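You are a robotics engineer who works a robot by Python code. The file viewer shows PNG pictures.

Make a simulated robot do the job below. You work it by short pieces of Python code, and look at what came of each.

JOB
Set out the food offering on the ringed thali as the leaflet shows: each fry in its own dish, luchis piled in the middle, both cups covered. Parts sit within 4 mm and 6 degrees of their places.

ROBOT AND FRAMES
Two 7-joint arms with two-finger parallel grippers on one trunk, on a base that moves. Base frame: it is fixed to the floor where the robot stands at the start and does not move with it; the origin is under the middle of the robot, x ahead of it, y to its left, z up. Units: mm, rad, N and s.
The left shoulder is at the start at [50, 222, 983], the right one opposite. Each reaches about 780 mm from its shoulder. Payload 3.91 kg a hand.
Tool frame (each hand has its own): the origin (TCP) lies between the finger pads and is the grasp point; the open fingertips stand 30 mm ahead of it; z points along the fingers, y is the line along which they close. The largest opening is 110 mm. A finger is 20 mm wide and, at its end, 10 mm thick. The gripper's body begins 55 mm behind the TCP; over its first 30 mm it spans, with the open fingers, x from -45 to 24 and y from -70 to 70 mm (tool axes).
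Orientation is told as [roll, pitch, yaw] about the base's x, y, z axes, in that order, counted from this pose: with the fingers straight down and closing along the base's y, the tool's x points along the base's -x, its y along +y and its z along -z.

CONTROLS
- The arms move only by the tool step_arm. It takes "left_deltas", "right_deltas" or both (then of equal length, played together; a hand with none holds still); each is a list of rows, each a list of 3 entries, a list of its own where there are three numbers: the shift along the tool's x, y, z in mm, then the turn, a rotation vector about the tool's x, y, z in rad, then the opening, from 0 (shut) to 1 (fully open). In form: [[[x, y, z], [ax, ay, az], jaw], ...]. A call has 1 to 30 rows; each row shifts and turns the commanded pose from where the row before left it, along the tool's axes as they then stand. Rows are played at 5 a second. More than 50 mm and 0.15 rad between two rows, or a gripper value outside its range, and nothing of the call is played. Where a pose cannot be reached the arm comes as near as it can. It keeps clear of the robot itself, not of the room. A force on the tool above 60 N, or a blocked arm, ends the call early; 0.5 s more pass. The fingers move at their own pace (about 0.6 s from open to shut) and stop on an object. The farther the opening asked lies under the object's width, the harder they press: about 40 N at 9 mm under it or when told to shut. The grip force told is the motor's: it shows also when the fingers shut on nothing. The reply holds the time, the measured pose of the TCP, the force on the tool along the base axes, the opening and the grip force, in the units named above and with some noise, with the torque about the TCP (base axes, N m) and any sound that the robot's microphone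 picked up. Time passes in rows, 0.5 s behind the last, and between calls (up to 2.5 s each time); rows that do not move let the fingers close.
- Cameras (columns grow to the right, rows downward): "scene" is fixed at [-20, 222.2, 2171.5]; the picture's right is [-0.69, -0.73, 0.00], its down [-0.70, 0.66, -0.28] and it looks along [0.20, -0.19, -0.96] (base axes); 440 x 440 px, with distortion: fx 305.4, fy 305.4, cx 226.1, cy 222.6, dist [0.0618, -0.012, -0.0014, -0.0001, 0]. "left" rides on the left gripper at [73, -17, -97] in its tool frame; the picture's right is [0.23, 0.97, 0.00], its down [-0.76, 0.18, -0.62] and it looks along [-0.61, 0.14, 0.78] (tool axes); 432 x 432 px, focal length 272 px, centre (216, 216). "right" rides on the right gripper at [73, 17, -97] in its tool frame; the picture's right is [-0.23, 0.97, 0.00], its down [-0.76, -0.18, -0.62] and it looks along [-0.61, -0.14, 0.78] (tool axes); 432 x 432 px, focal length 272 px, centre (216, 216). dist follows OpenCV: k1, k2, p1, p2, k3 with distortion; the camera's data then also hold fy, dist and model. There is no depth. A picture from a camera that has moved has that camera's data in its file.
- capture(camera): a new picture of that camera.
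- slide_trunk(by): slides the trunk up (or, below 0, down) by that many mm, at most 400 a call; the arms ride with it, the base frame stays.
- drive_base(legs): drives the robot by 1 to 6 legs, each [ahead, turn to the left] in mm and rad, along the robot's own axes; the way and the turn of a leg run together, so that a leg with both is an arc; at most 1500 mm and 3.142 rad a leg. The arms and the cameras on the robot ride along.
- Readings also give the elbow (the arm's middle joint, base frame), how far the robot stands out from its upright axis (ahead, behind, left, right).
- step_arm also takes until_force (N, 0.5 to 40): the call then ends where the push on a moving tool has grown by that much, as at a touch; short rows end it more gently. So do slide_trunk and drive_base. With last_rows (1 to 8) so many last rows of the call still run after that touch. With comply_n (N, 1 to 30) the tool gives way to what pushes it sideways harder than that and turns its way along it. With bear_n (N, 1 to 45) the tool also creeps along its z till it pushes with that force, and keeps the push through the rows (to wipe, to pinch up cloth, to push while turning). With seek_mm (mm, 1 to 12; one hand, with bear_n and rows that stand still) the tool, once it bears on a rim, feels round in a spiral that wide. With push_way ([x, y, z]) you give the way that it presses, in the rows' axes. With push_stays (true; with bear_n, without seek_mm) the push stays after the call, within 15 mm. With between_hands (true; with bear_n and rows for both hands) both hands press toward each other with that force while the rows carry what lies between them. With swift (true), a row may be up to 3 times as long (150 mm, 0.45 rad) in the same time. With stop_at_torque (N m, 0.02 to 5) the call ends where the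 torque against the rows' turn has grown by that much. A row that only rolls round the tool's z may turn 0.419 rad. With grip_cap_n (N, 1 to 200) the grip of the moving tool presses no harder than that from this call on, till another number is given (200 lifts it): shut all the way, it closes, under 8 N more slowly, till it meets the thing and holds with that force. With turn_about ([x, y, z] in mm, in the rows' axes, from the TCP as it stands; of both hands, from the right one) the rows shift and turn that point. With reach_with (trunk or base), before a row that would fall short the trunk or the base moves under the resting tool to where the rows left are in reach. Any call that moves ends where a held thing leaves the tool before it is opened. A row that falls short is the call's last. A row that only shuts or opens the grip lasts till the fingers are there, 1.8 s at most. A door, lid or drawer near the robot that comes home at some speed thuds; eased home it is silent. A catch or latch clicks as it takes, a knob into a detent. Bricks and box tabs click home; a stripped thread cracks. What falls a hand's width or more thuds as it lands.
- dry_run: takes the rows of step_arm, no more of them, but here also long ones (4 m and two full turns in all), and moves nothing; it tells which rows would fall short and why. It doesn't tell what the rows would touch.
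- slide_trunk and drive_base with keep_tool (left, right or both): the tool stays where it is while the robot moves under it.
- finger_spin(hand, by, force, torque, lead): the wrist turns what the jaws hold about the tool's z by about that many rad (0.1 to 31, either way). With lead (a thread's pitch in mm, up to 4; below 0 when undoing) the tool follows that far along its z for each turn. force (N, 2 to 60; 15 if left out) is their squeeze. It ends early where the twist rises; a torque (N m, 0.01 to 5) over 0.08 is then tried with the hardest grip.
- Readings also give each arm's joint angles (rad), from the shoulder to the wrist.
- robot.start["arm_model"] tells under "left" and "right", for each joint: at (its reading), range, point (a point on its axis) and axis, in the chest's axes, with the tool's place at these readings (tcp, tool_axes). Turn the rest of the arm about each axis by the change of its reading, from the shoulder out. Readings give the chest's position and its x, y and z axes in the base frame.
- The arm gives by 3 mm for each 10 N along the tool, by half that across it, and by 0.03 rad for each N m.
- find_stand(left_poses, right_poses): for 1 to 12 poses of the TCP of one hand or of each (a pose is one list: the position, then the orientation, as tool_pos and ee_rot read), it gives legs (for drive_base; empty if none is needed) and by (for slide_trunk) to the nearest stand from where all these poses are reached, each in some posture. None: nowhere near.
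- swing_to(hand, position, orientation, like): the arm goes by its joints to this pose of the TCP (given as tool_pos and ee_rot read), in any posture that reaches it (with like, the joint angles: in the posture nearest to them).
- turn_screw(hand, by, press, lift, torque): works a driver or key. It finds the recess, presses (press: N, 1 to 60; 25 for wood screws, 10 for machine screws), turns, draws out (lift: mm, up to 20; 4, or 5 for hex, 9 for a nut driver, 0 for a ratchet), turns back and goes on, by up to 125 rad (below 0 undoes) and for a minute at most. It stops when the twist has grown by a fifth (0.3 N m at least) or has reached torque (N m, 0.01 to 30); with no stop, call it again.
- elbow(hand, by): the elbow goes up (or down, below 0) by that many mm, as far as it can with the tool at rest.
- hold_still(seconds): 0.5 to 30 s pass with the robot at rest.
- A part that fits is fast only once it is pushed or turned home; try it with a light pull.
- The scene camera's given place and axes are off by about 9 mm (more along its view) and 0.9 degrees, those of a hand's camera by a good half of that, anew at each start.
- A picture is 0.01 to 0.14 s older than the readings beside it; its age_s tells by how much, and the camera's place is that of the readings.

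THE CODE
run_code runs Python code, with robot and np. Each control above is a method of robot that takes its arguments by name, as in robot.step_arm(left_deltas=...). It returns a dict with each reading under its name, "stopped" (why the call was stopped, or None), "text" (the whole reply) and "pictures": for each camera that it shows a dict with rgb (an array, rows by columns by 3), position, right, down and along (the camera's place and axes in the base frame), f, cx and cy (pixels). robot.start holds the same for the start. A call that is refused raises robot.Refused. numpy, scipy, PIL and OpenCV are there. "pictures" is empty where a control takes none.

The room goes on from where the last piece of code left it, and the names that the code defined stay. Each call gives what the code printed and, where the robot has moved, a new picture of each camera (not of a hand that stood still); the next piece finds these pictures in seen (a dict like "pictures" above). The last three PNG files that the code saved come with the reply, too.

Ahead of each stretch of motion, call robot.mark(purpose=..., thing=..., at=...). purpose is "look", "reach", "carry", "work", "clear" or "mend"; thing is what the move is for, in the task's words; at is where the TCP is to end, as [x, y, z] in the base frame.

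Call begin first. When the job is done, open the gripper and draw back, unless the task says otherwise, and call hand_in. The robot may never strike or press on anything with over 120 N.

Request:
begin()

```text
The code runs in /workdir/runs/start0.
t: 0.0
left_tool_pos: [460.3, 66.8, 1066.6]
left_ee_rot: [0.0, 0.0, -0.001]
left_force: [0.7, 0.7, -0.2]
left_moment: [0.01, 0.02, -0.02]
left_width: 110.1
left_finger_force: 0.1
left_joint angles: [2.077, 0.239, -1.421, 1.119, -1.213, 2.011, -2.143]
left_elbow: [305.3, 274.4, 1131.0]
right_tool_pos: [354.6, -300.9, 1040.8]
right_ee_rot: [0.0, -0.001, -0.002]
right_force: [0.1, -0.2, 0.2]
right_moment: [-0.02, 0.03, 0.03]
right_width: 110.0
right_finger_force: 0.1
right_joint angles: [-0.22, 2.271, 0.649, 1.777, -0.824, 1.716, -2.566]
right_elbow: [109.7, -438.9, 1176.5]
trunk travel left (down, up): [-225.0, 257.0]
robot x, y, heading: [-1.4, -0.9, 0.002]
stands out: [508.0, 293.0, 341.0, 517.0]
chest position: [1.1, -0.3, 983.8]
chest axes: [[1.0, 0.0, 0.0], [0.0, 1.0, 0.0], [0.0, 0.0, 1.0]]
at 0 s; pictures: scene, right, left
```

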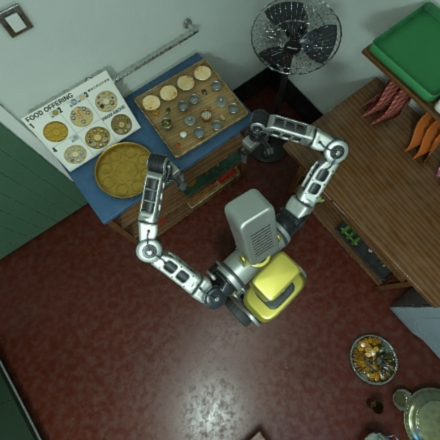

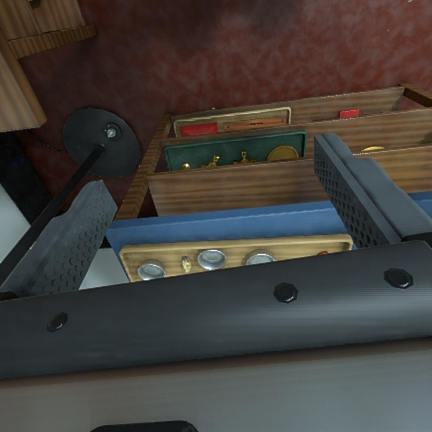

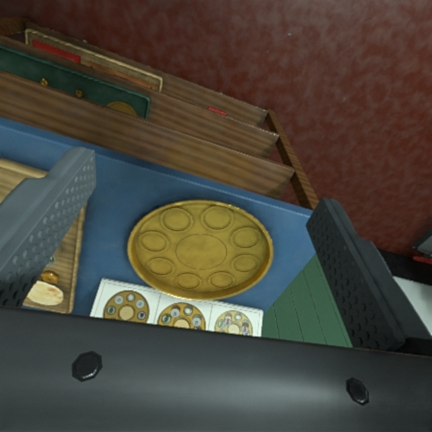

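```python
from PIL import Image
import cv2, json
S=robot.start
print(S.keys())
for k,v in S['pictures'].items():
    print(k,{a:b for a,b in v.items() if a!='rgb'})
print(S['arm_model'])
def crop(rgb,box,scale,name):
    im=Image.fromarray(rgb).crop(box)
    im=im.resize((int(im.width*scale),int(im.height*scale)),Image.LANCZOS)
    im.save(name)
crop(S['pictures']['scene']['rgb'],(10,50,150,200),7,'a.png')
crop(S['pictures']['scene']['rgb'],(120,45,260,175),7,'b.png')
crop(S['pictures']['left']['rgb'],(0,150,290,350),4,'c.png')
```

```text
dict_keys(['stopped', 'text', 't', 'left_tool_pos', 'left_ee_rot', 'left_force', 'left_moment', 'left_width', 'left_finger_force', 'left_joint angles', 'left_elbow', 'right_tool_pos', 'right_ee_rot', 'right_force', 'right_moment', 'right_width', 'right_finger_force', 'right_joint angles', 'right_elbow', 'trunk travel left (down, up)', 'robot x, y, heading', 'stands out', 'chest position', 'chest axes', 'pictures', 'arm_model'])
scene {'position': array([ -20. ,  222.2, 2171.5]), 'right': array([-0.685 , -0.7286,  0.    ]), 'down': array([-0.7004,  0.6585, -0.2753]), 'along': array([ 0.2006, -0.1886, -0.9614]), 'f': 305.4, 'cx': 226.1, 'cy': 222.6, 'fy': 305.4, 'dist': array([ 0.0618, -0.012 , -0.0014, -0.0001,  0.    ]), 'model': 'radial', 'age_s': 0.032}
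right {'position': array([ 281.4, -283.3, 1137.5]), 'right': array([ 0.2283,  0.9736, -0.0018]), 'down': array([ 0.7608, -0.1773,  0.6244]), 'along': array([ 0.6075, -0.1439, -0.7812]), 'f': 271.8, 'cx': 216.0, 'cy': 216.0, 'age_s': 0.043}
left {'position': array([ 388.4,   49.9, 1164.6]), 'right': array([-2.253e-01,  9.743e-01, -3.000e-04]), 'down': array([0.7612, 0.1762, 0.6241]), 'along': array([ 0.6081,  0.1404, -0.7813]), 'f': 271.8, 'cx': 216.0, 'cy': 216.0, 'age_s': 0.026}
{'left': {'at': [2.07747, 0.23841, -1.42122, 1.11841, -1.21231, 2.00992, -2.14309], 'range': [[-1.15192, 2.96706], [-0.40143, 2.56563], [-2.56563, 2.56563], [0.03491, 2.51327], [-2.86234, 2.86234], [-2.00713, 2.00713], [-3.00197, 3.00197]], 'point': [[50.0, 157.8, 0.0], [50.0, 222.2, 0.0], [125.9, 243.3, 42.1], [305.5, 273.3, 145.2], [364.8, 215.8, 190.8], [460.7, 66.8, 274.0], [460.7, 66.8, 219.0]], 'axis': [[0.0, -1.0, 0.0], [-0.4853, 0.0, 0.8743], [-0.8496, -0.2361, -0.4716], [0.5106, -0.1447, -0.8475], [-0.49, 0.761, -0.4252], [0.8408, 0.5414, 0.0001], [-0.0001, 0.0, 1.0]], 'slides': [False, False, False, False, False, False, False], 'tcp': [460.7, 66.8, 84.0], 'tool_axes': [[-1.0, 0.0002, -0.0001], [0.0002, 1.0, 0.0], [0.0001, 0.0, -1.0]]}, 'right': {'at': [-0.21904, 2.27067, 0.64909, 1.77692, -0.82432, 1.71496, -2.56633], 'range': [[-1.15192, 2.96706], [-0.40143, 2.56563], [-2.56563, 2.56563], [0.03491, 2.51327], [-2.86234, 2.86234], [-2.00713, 2.00713], [-3.00197, 3.00197]], 'point': [[50.0, -157.8, 0.0], [50.0, -222.2, 0.0], [62.5, -290.5, 56.1], [109.2, -442.1, 192.7], [192.1, -405.9, 219.4], [354.8, -300.7, 247.5], [354.9, -300.7, 192.5]], 'axis': [[0.0, -1.0, 0.0], [-0.9761, 0.0, 0.2173], [0.14, -0.7649, 0.6287], [-0.4576, 0.5131, 0.7262], [0.8309, 0.5376, 0.1437], [-0.5431, 0.8396, -0.0005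], [0.0002, -0.0005, -1.0]], 'slides': [False, False, False, False, False, False, False], 'tcp': [354.9, -300.8, 57.5], 'tool_axes': [[-1.0, 0.0011, -0.0002], [0.0011, 1.0, -0.0005], [0.0002, -0.0005, -1.0]]}}
at 0 s; pictures: a.png, b.png, c.png
```

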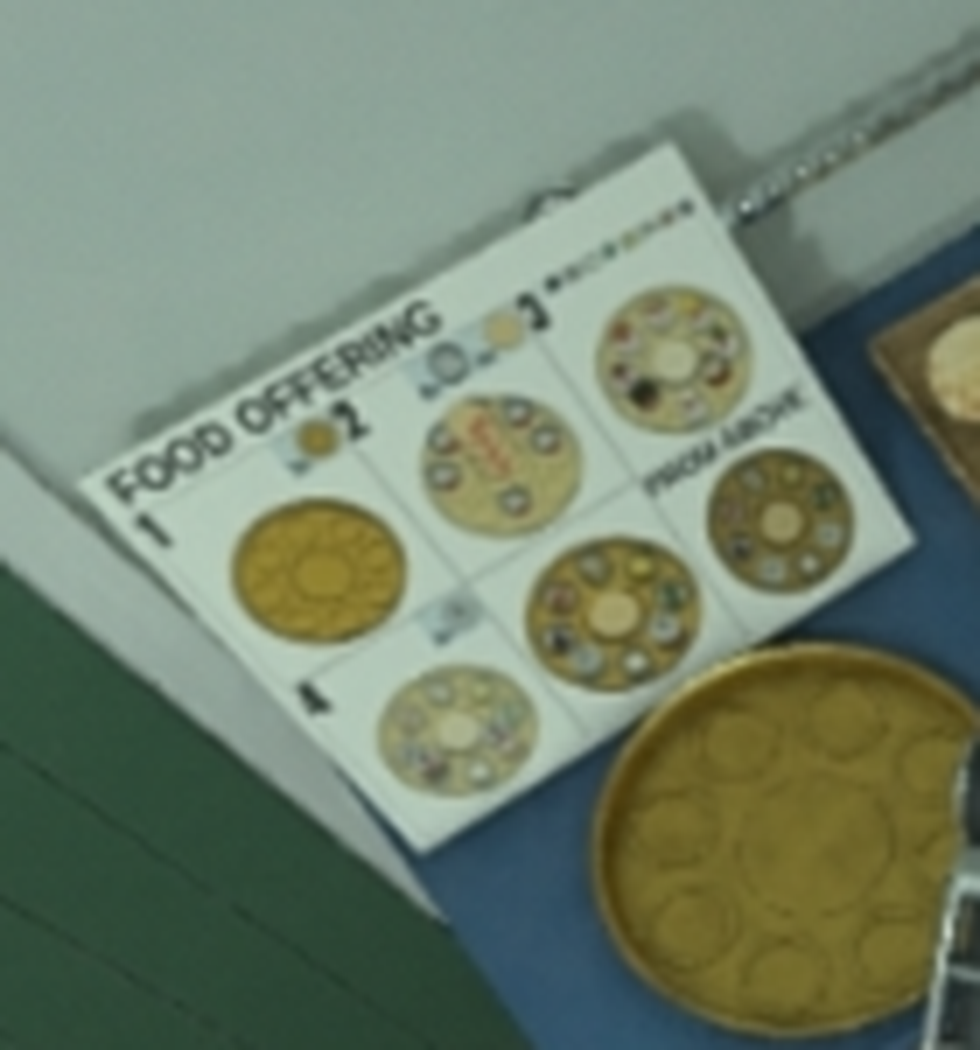

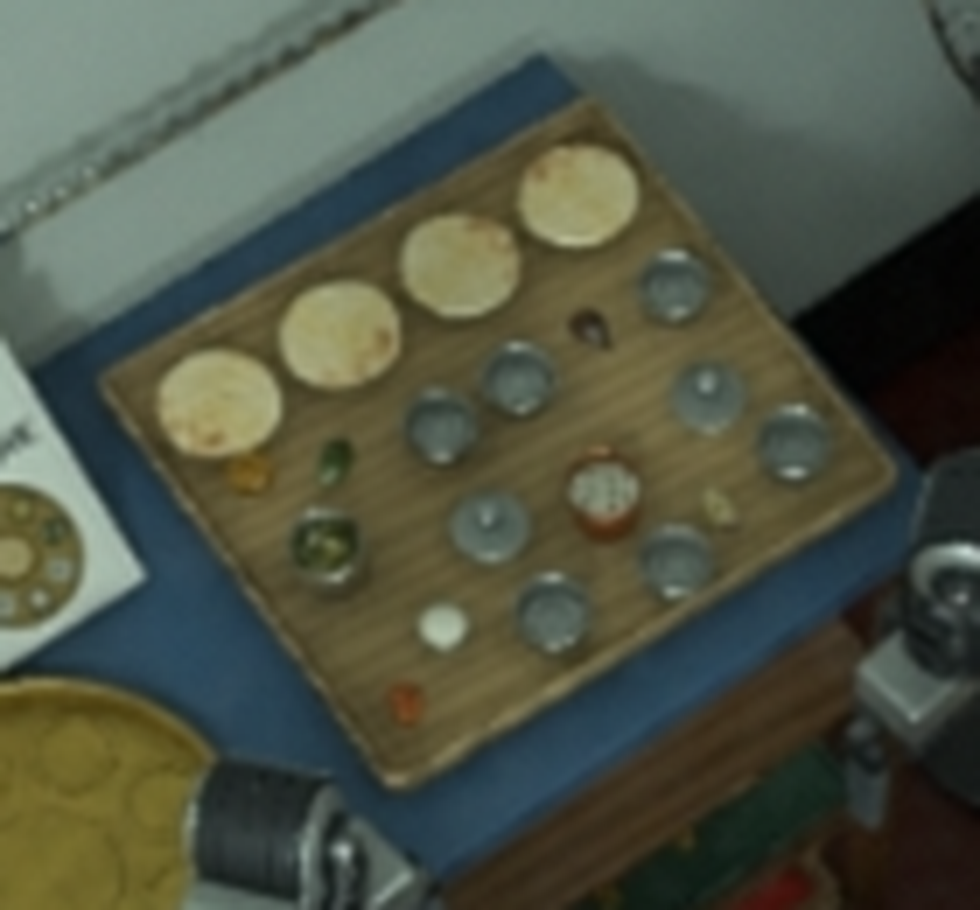

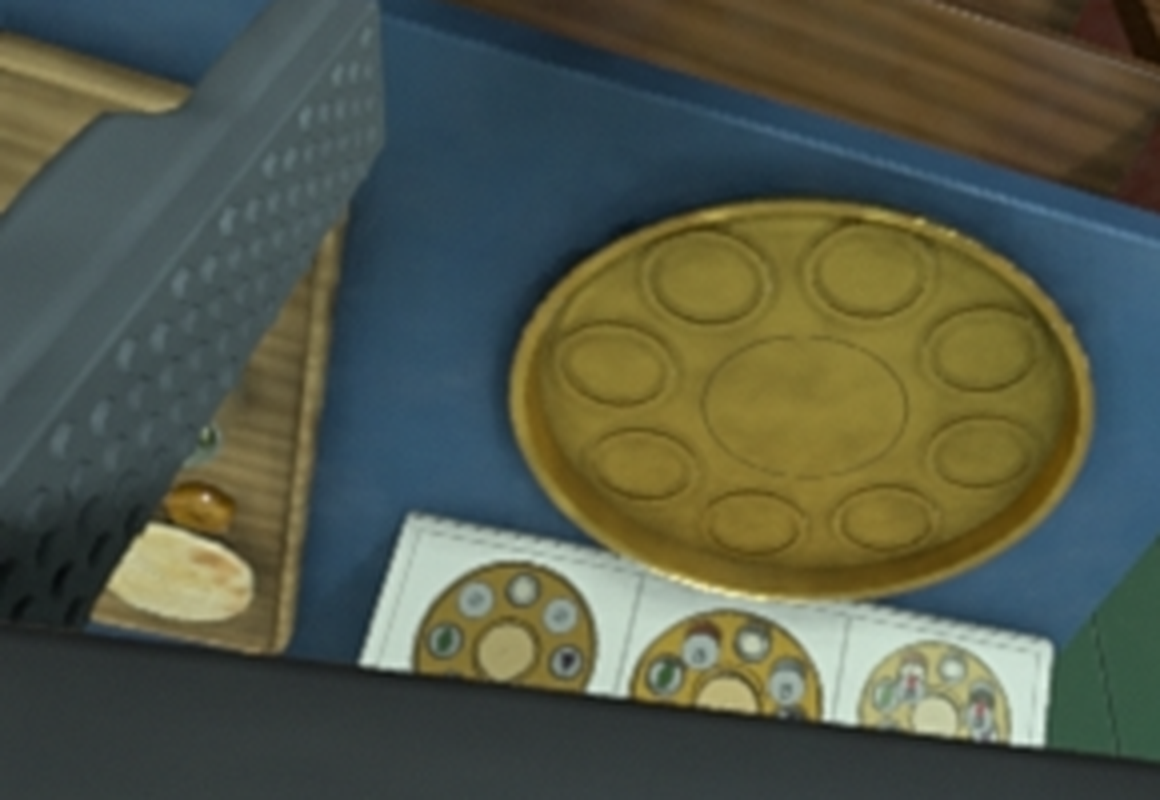

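```python
from scipy.spatial.transform import Rotation as Rot
def avgcap(cam,n=8):
    acc=None
    for i in range(n):
        r=robot.capture(camera=cam)
        p=r['pictures'][cam]
        acc=p['rgb'].astype(float) if acc is None else acc+p['rgb']
    p=dict(p); p['rgb']=np.clip(acc/n+0.5,0,255).astype(np.uint8); p['rgbf']=acc/n
    return p
def ray(p,uv):
    uv=np.atleast_2d(np.array(uv,float))
    K=np.array([[p['f'],0,p['cx']],[0,p.get('fy',p['f']),p['cy']],[0,0,1]])
    if 'dist' in p:
        xy=cv2.undistortPoints(uv.reshape(-1,1,2),K,np.array(p['dist'],float)).reshape(-1,2)
    else:
        xy=(uv-[p['cx'],p['cy']])/p['f']
    d=xy[:,:1]*p['right']+xy[:,1:]*p['down']+p['along']
    return d/np.linalg.norm(d,axis=1,keepdims=True)
def onz(p,uv,z):
    d=ray(p,uv); t=(z-p['position'][2])/d[:,2]
    return np.squeeze(p['position']+d*t[:,None])
def proj(p,P):
    P=np.atleast_2d(np.array(P,float))-p['position']
    x=P@p['right']/(P@p['along']); y=P@p['down']/(P@p['along'])
    if 'dist' in p:
        k1,k2,p1,p2,k3=p['dist']; r2=x*x+y*y; k=1+k1*r2+k2*r2*r2+k3*r2**3
        x,y=x*k+2*p1*x*y+p2*(r2+2*x*x), y*k+p1*(r2+2*y*y)+2*p2*x*y
    return np.squeeze(np.stack([p['f']*x+p['cx'],p.get('fy',p['f'])*y+p['cy']],1))
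def tri(obs):
    A=np.zeros((3,3));b=np.zeros(3)
    for p,uv in obs:
        d=ray(p,uv)[0]; M=np.eye(3)-np.outer(d,d); A+=M; b+=M@p['position']
    X=np.linalg.solve(A,b)
    return X,[np.round(proj(p,X)-uv,1) for p,uv in obs]
sc0=avgcap('scene',12); l0=avgcap('left',6); r0=avgcap('right',6)
print(robot.capture(camera='scene')['text'])
np.set_printoptions(precision=1,suppress=True)
def A(u,v): return (10+u/7-0.5,50+v/7-0.5)
def B(u,v): return (120+u/7-0.5,45+v/7-0.5)
def C(u,v): return (u/4-0.5,150+v/4-0.5)
print('thali c',tri([(sc0,A(815,843)),(l0,C(805,405))]))
print('leaf br',tri([(sc0,A(915,541)),(l0,C(410,513))]))
print('leaf bl',tri([(sc0,A(422,853)),(l0,C(1055,638))]))
print('luchi1',tri([(sc0,B(219,403)),(l0,C(178,573))]))
print('tray fl',tri([(sc0,B(100,378)),(l0,C(285,652))]))
print('dish',tri([(sc0,B(795,442)),(r0,(150,270))]))
print('dish',tri([(sc0,B(676,562)),(r0,(211,257))]))
crop(sc0['rgb'],(10,50,150,200),7,'a.png')
crop(sc0['rgb'],(120,45,260,175),7,'b.png')
crop(r0['rgb'],(90,190,370,300),4,'c.png')
```

```text
taken
thali c (array([842.6, 119.4, 720. ]), [array([ 0.1, -0.2]), array([ 0.4, -0.2])])
leaf br (array([975.1, -96. , 736.7]), [array([ 1.1, -0.6]), array([2.9, 0.6])])
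leaf bl (array([1017.5,  331.2,  733.4]), [array([ 0. , -0.1]), array([ 0.2, -0.1])])
luchi1 (array([1030. , -225.1,  764.9]), [array([ 1.4, -0.3]), array([3.1, 1.2])])
tray fl (array([1113.7, -174. ,  759. ]), [array([ 1.1, -0.5]), array([2.5, 0.6])])
dish (array([ 740.4, -550.3,  707.9]), [array([ 0.6, -0.5]), array([ 1.7, -0.6])])
dish (array([ 720.8, -399.4,  717.7]), [array([-0.1,  0.2]), array([-0.3,  0.2])])
at 0 s; pictures: a.png, b.png, c.png
```

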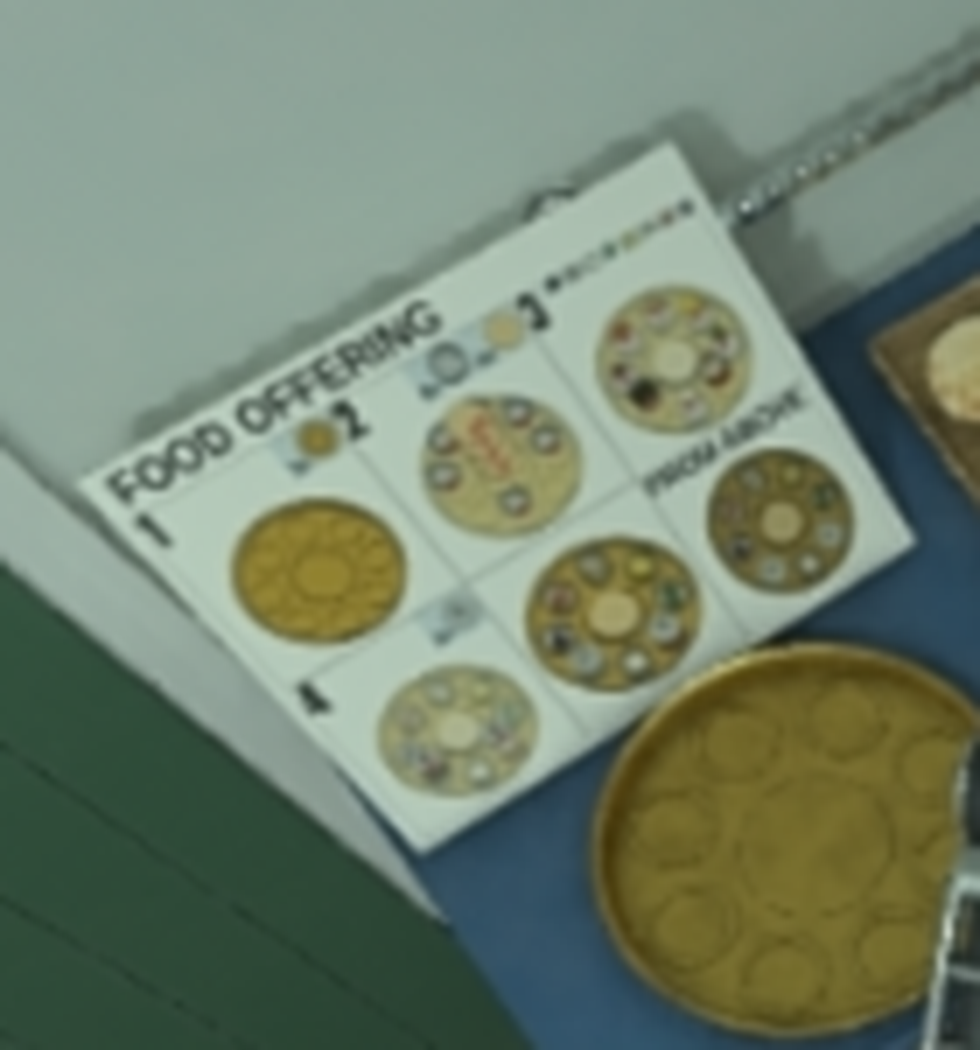

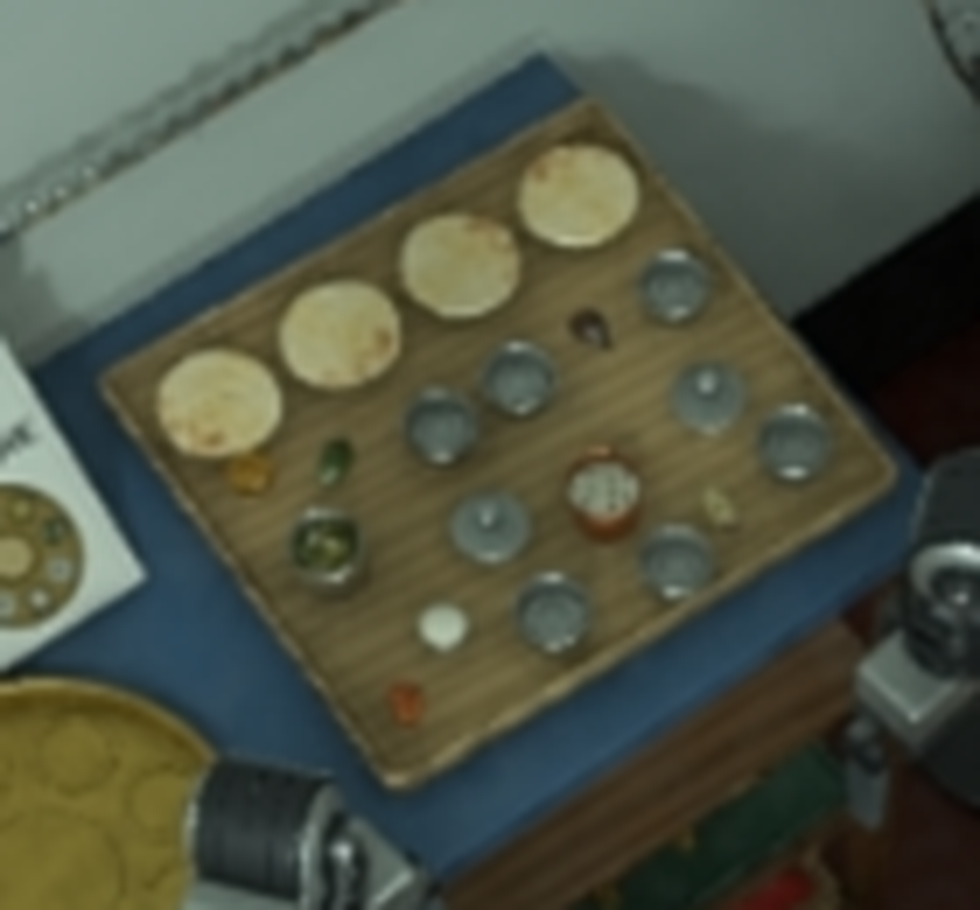

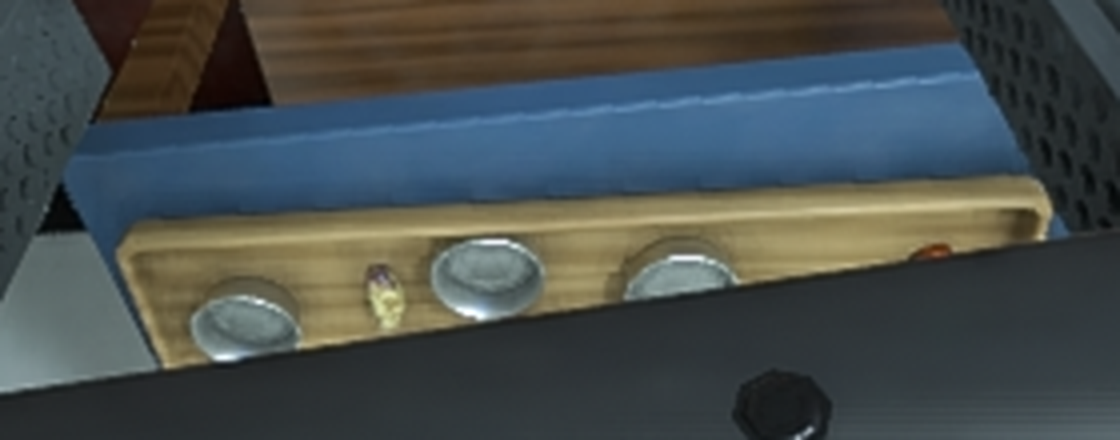

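```python
def plan(p,z,x0,x1,y0,y1,s,name=None,grid=50,src='rgb'):
    # image: up = +x, left = +y ; s px per mm
    W=int((y1-y0)*s);H=int((x1-x0)*s)
    yy,xx=np.meshgrid(y1-(np.arange(W)+.5)/s, x1-(np.arange(H)+.5)/s)
    P=np.stack([xx.ravel(),yy.ravel(),np.full(xx.size,z)],1)
    uv=proj(p,P).astype(np.float32)
    bad=((P-p['position'])@p['along'])<1
    uv[bad]=-10
    im=cv2.remap(p['rgb'],uv[:,0].reshape(H,W),uv[:,1].reshape(H,W),cv2.INTER_CUBIC)
    im=np.ascontiguousarray(im)
    if grid:
        for x in np.arange(np.ceil(x0/grid)*grid,x1,grid):
            v=int((x1-x)*s); cv2.line(im,(0,v),(12,v),(255,255,0),1); cv2.putText(im,str(int(x)),(14,v+4),0,0.4,(255,255,0),1)
            for y in np.arange(np.ceil(y0/grid)*grid,y1,grid):
                cv2.drawMarker(im,(int((y1-y)*s),v),(255,0,255),cv2.MARKER_CROSS,5,1)
        for y in np.arange(np.ceil(y0/grid)*grid,y1,grid):
            u=int((y1-y)*s); cv2.line(im,(u,0),(u,12),(255,255,0),1); cv2.putText(im,str(int(y)),(u-14,24),0,0.4,(255,255,0),1)
    if name: Image.fromarray(im).save(name)
    return im
plan(sc0,720,500,1400,-800,550,0.95,'a.png',100)
plan(sc0,720,-800,1400,-1500,900,0.45,'b.png',200)
plan(l0,720,500,1200,-400,500,1.2,'c.png',100)
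```

```text
at 0 s; pictures: a.png, b.png, c.png
```

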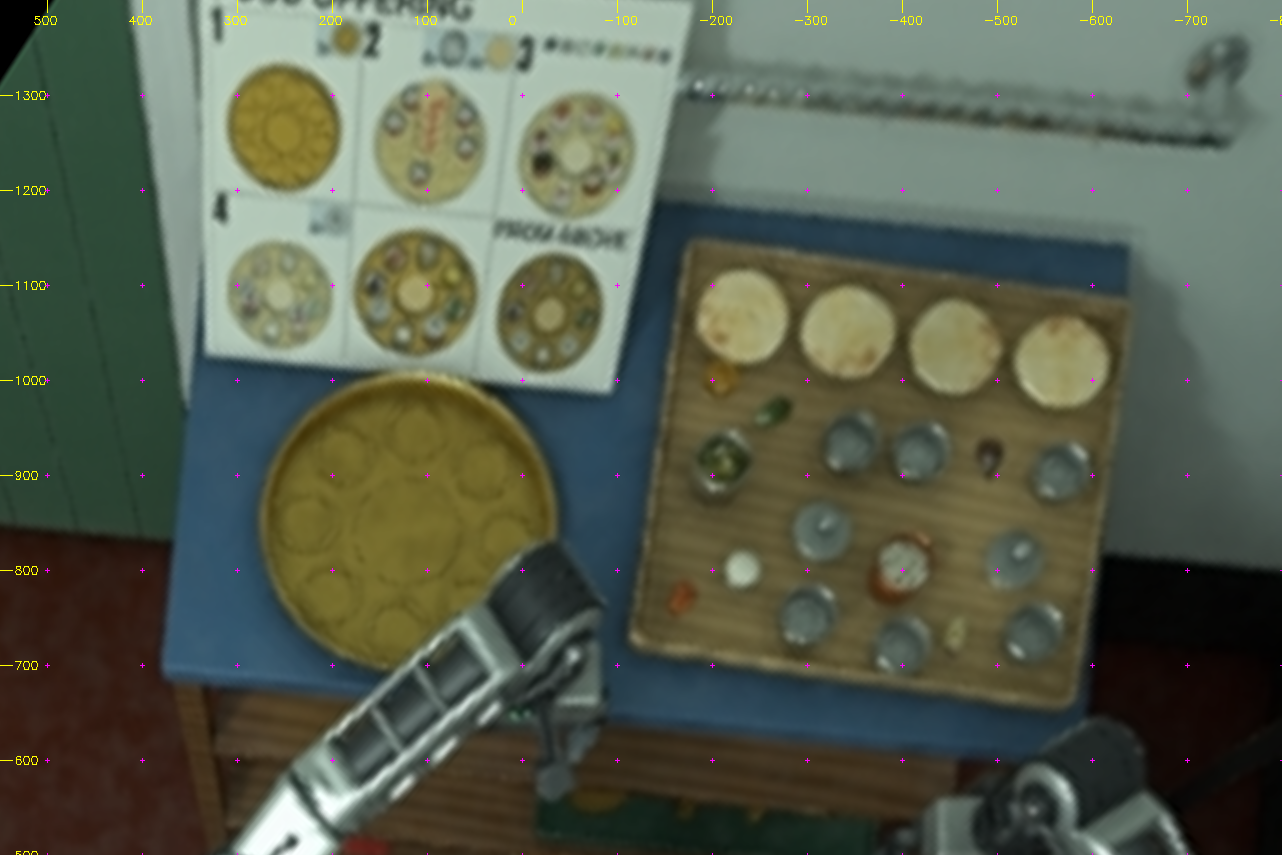

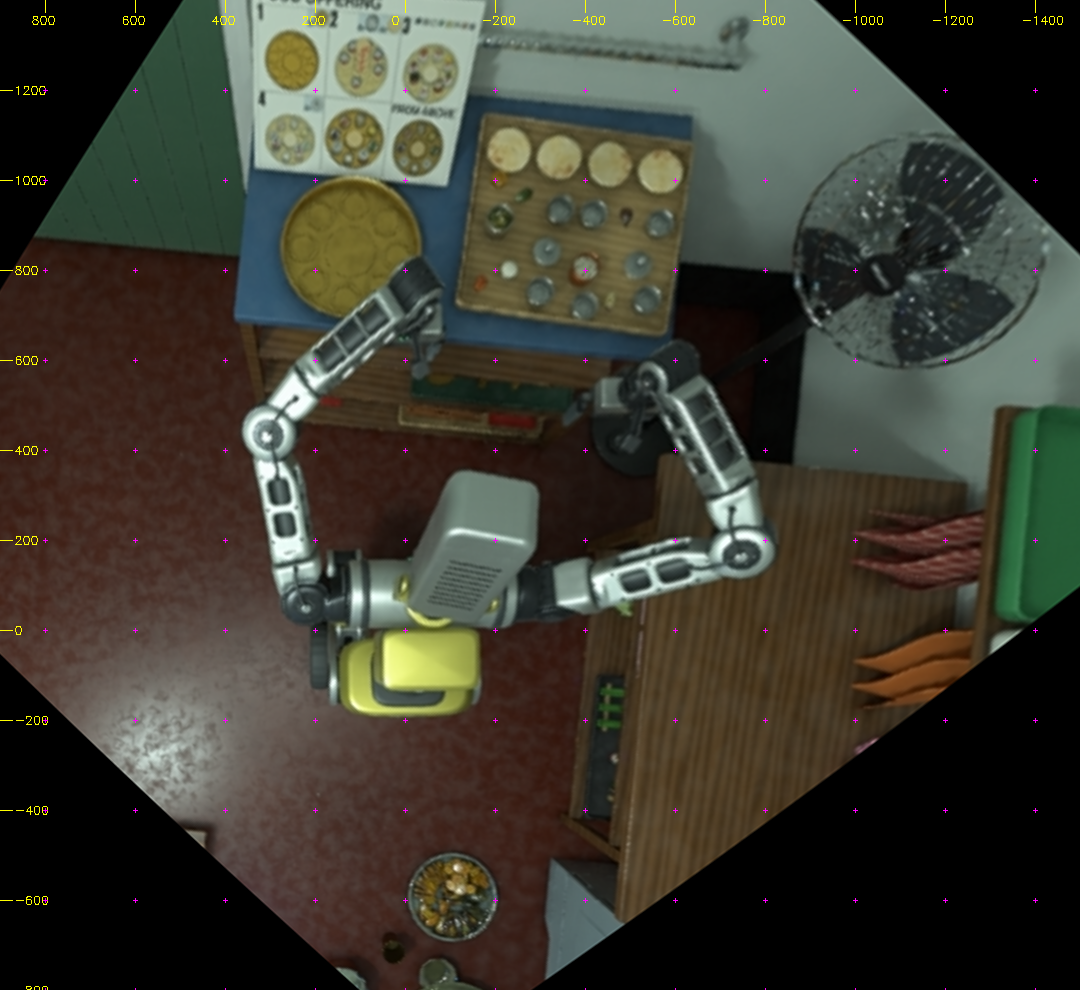

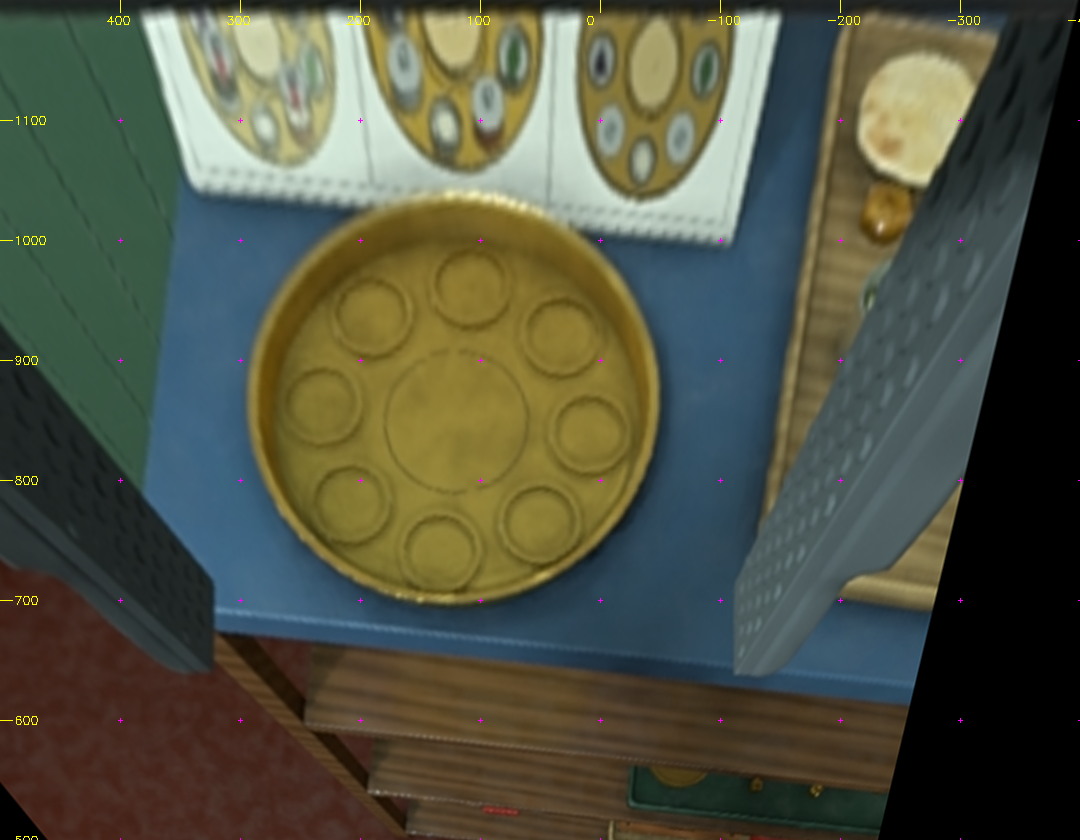

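```python
plan(sc0,100,-500,1200,-1100,600,0.6,'a.png',100)
crop(sc0['rgb'],(170,170,330,340),6,'b.png')
plan(r0,0,100,1300,-1000,500,0.7,'c.png',100)
# leaflet pose
from scipy.optimize import least_squares
cs=[A(422,853),A(915,541),A(672,140),A(78,480)]
def leafpts(q):
    x,y,yaw,tilt,w,h=q
    ex=np.array([np.sin(yaw),-np.cos(yaw),0]); f=np.array([np.cos(yaw),np.sin(yaw),0])
    ey=f*np.cos(tilt)+np.array([0,0,np.sin(tilt)])
    o=np.array([x,y,722.])
    return np.array([o,o+w*ex,o+w*ex+h*ey,o+h*ey])
res=least_squares(lambda q:(proj(sc0,leafpts(q))-cs).ravel(),[1020,330,-0.09,0.9,430,300])
print(res.x,res.x[2:4]*57.3,res.fun); print(leafpts(res.x))
print(robot.find_stand(left_poses=[[860,235,750,0,0,0],[960,110,750,0,0,0],[1065,-230,750,0,0,0]],right_poses=[[1020,-570,750,0,0,0],[730,-540,750,0,0,0]]))
```

```text
[1026.1  331.7   -0.1    1.   426.7  303.5] [-5.5 58.6] [ 0.  -0.2  0.2  0.  -0.1  0.1 -0.1  0.1]
[[1026.1  331.7  722. ]
 [ 985.5  -93.   722. ]
 [1142.9 -108.   981.1]
 [1183.4  316.7  981.1]]
{'stopped': None, 'text': 'legs: None\nby: None', 'legs': None, 'by': None, 'pictures': {}}
at 0 s; pictures: scene, a.png, b.png, c.png
```

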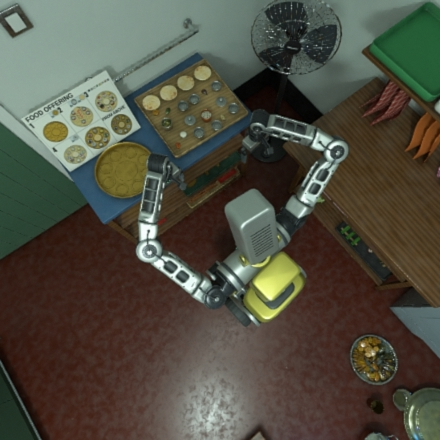

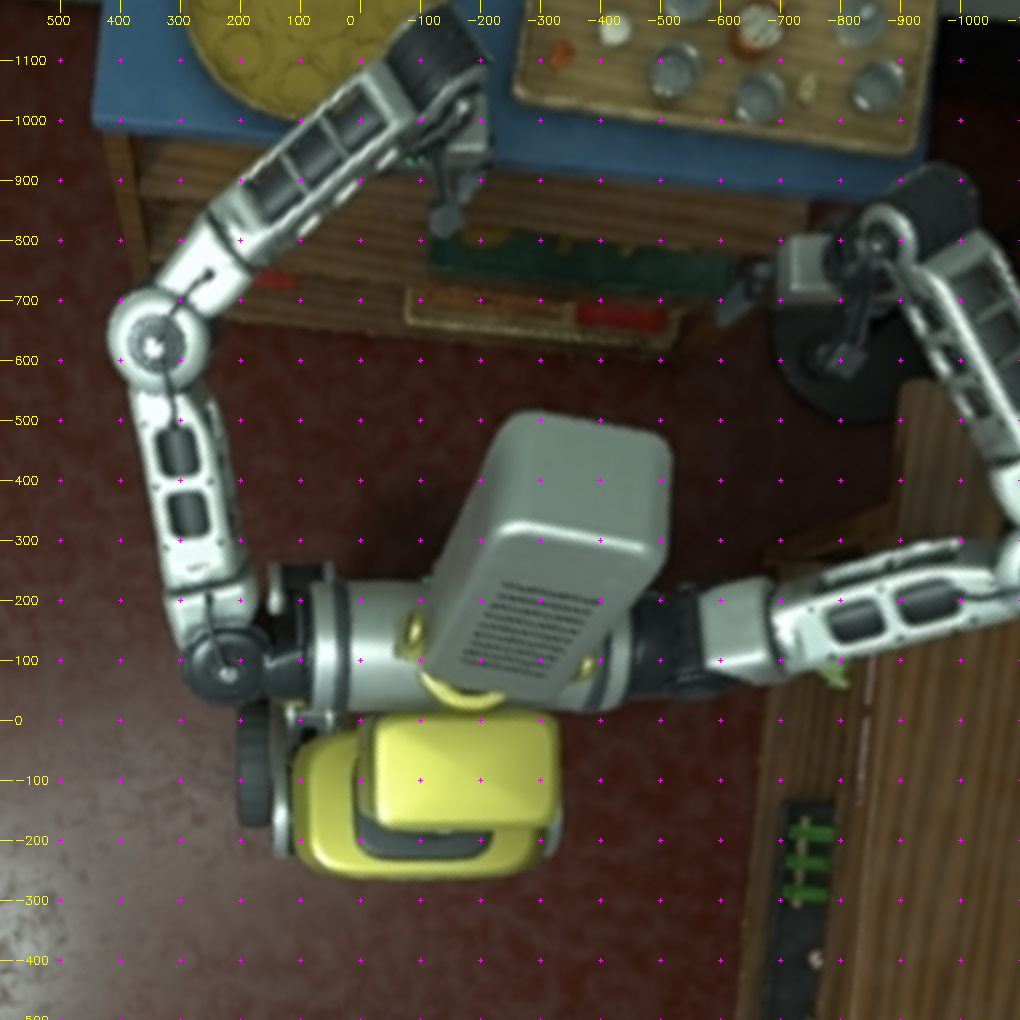

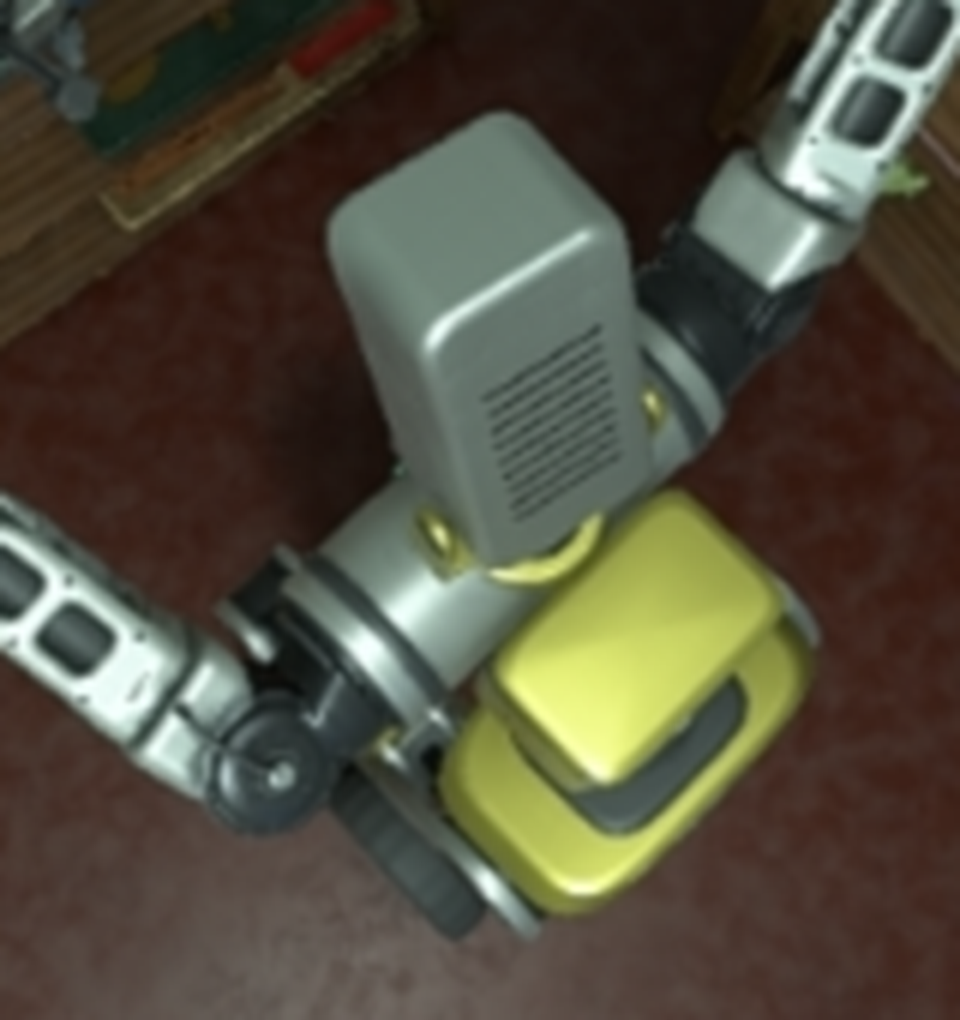

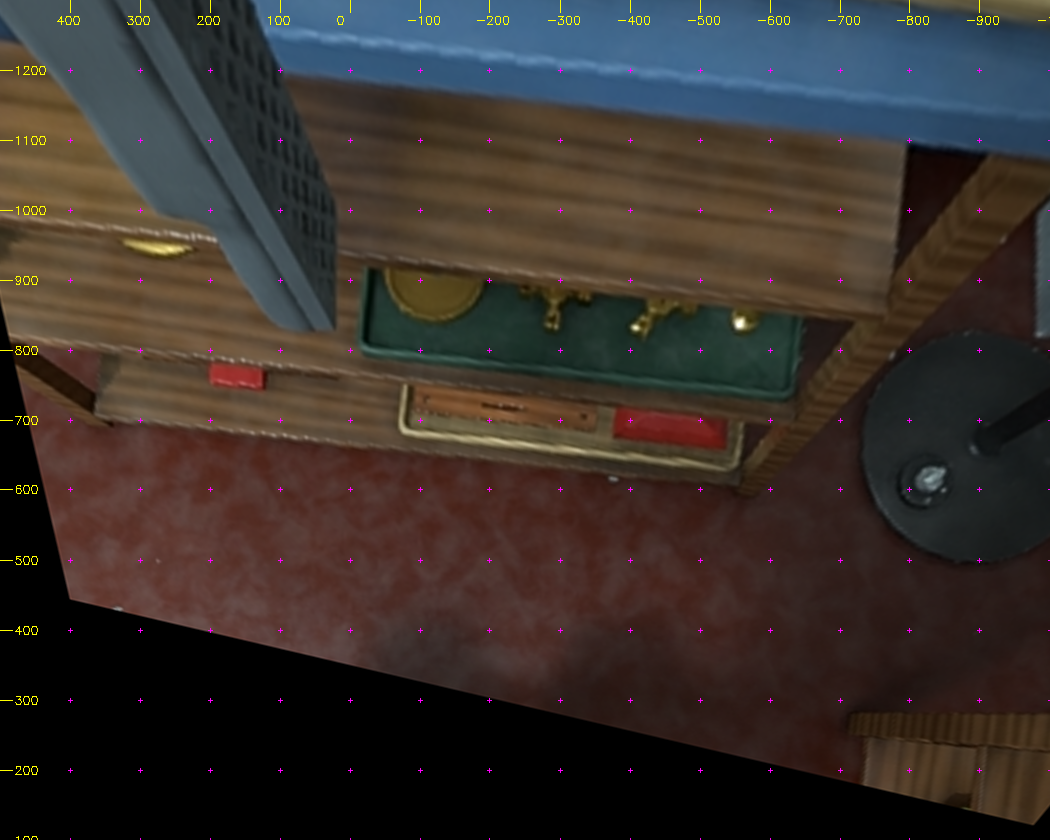

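```python
def fs(**k):
    r=robot.find_stand(**k); 
    if r['legs'] is None: print(None); return
    x,y,h=-1.4,-0.9,0.002
    for a,t in r['legs']:
        if abs(t)<1e-6: x+=a*np.cos(h);y+=a*np.sin(h)
        else:
            R_=a/t; x+=R_*(np.sin(h+t)-np.sin(h)); y+=-R_*(np.cos(h+t)-np.cos(h))
        h+=t
    print(r['text'].replace('\n',' '),'-> %.0f %.0f %.2f'%(x,y,h))
fs(right_poses=[[1020,-570,750,0,0,0]])
fs(right_poses=[[1066,-232,750,0,0,0]])
fs(right_poses=[[1066,-232,750,0,0,0],[843,119,750,0,0,0]])
fs(right_poses=[[1020,-570,750,0,0,0],[843,119,750,0,0,0]])
fs(right_poses=[[1020,-570,750,0,0,0],[930,190,750,0,0,0]])
fs(left_poses=[[1020,-570,750,0,0,0],[930,190,750,0,0,0]])
fs(right_poses=[[1200,-232,750,0,0,0]])
fs(right_poses=[[1100,-232,750,0,0,0]],left_poses=[[1100,200,750,0,0,0]])
fs(right_poses=[[1000,-232,750,0,0,0]],left_poses=[[1000,200,750,0,0,0]])
g=(255*(sc0['rgbf']/255)**0.55).astype(np.uint8)
crop(g,(180,180,330,340),6.5,'a.png')
crop(g,(220,0,380,180),5.5,'b.png')
```

```text
legs: [[0.0, -0.785], [424.3, 0.0], [0.0, 1.833]] by: 0.0 -> 299 -300 1.05
legs: [[0.0, -0.464], [335.4, 0.0], [0.0, 1.511]] by: 0.0 -> 299 -150 1.05
legs: [[0.0, -0.464], [335.4, 0.0], [0.0, 1.511]] by: 0.0 -> 299 -150 1.05
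None
None
None
None
None
None
at 0 s; pictures: scene, a.png, b.png
```

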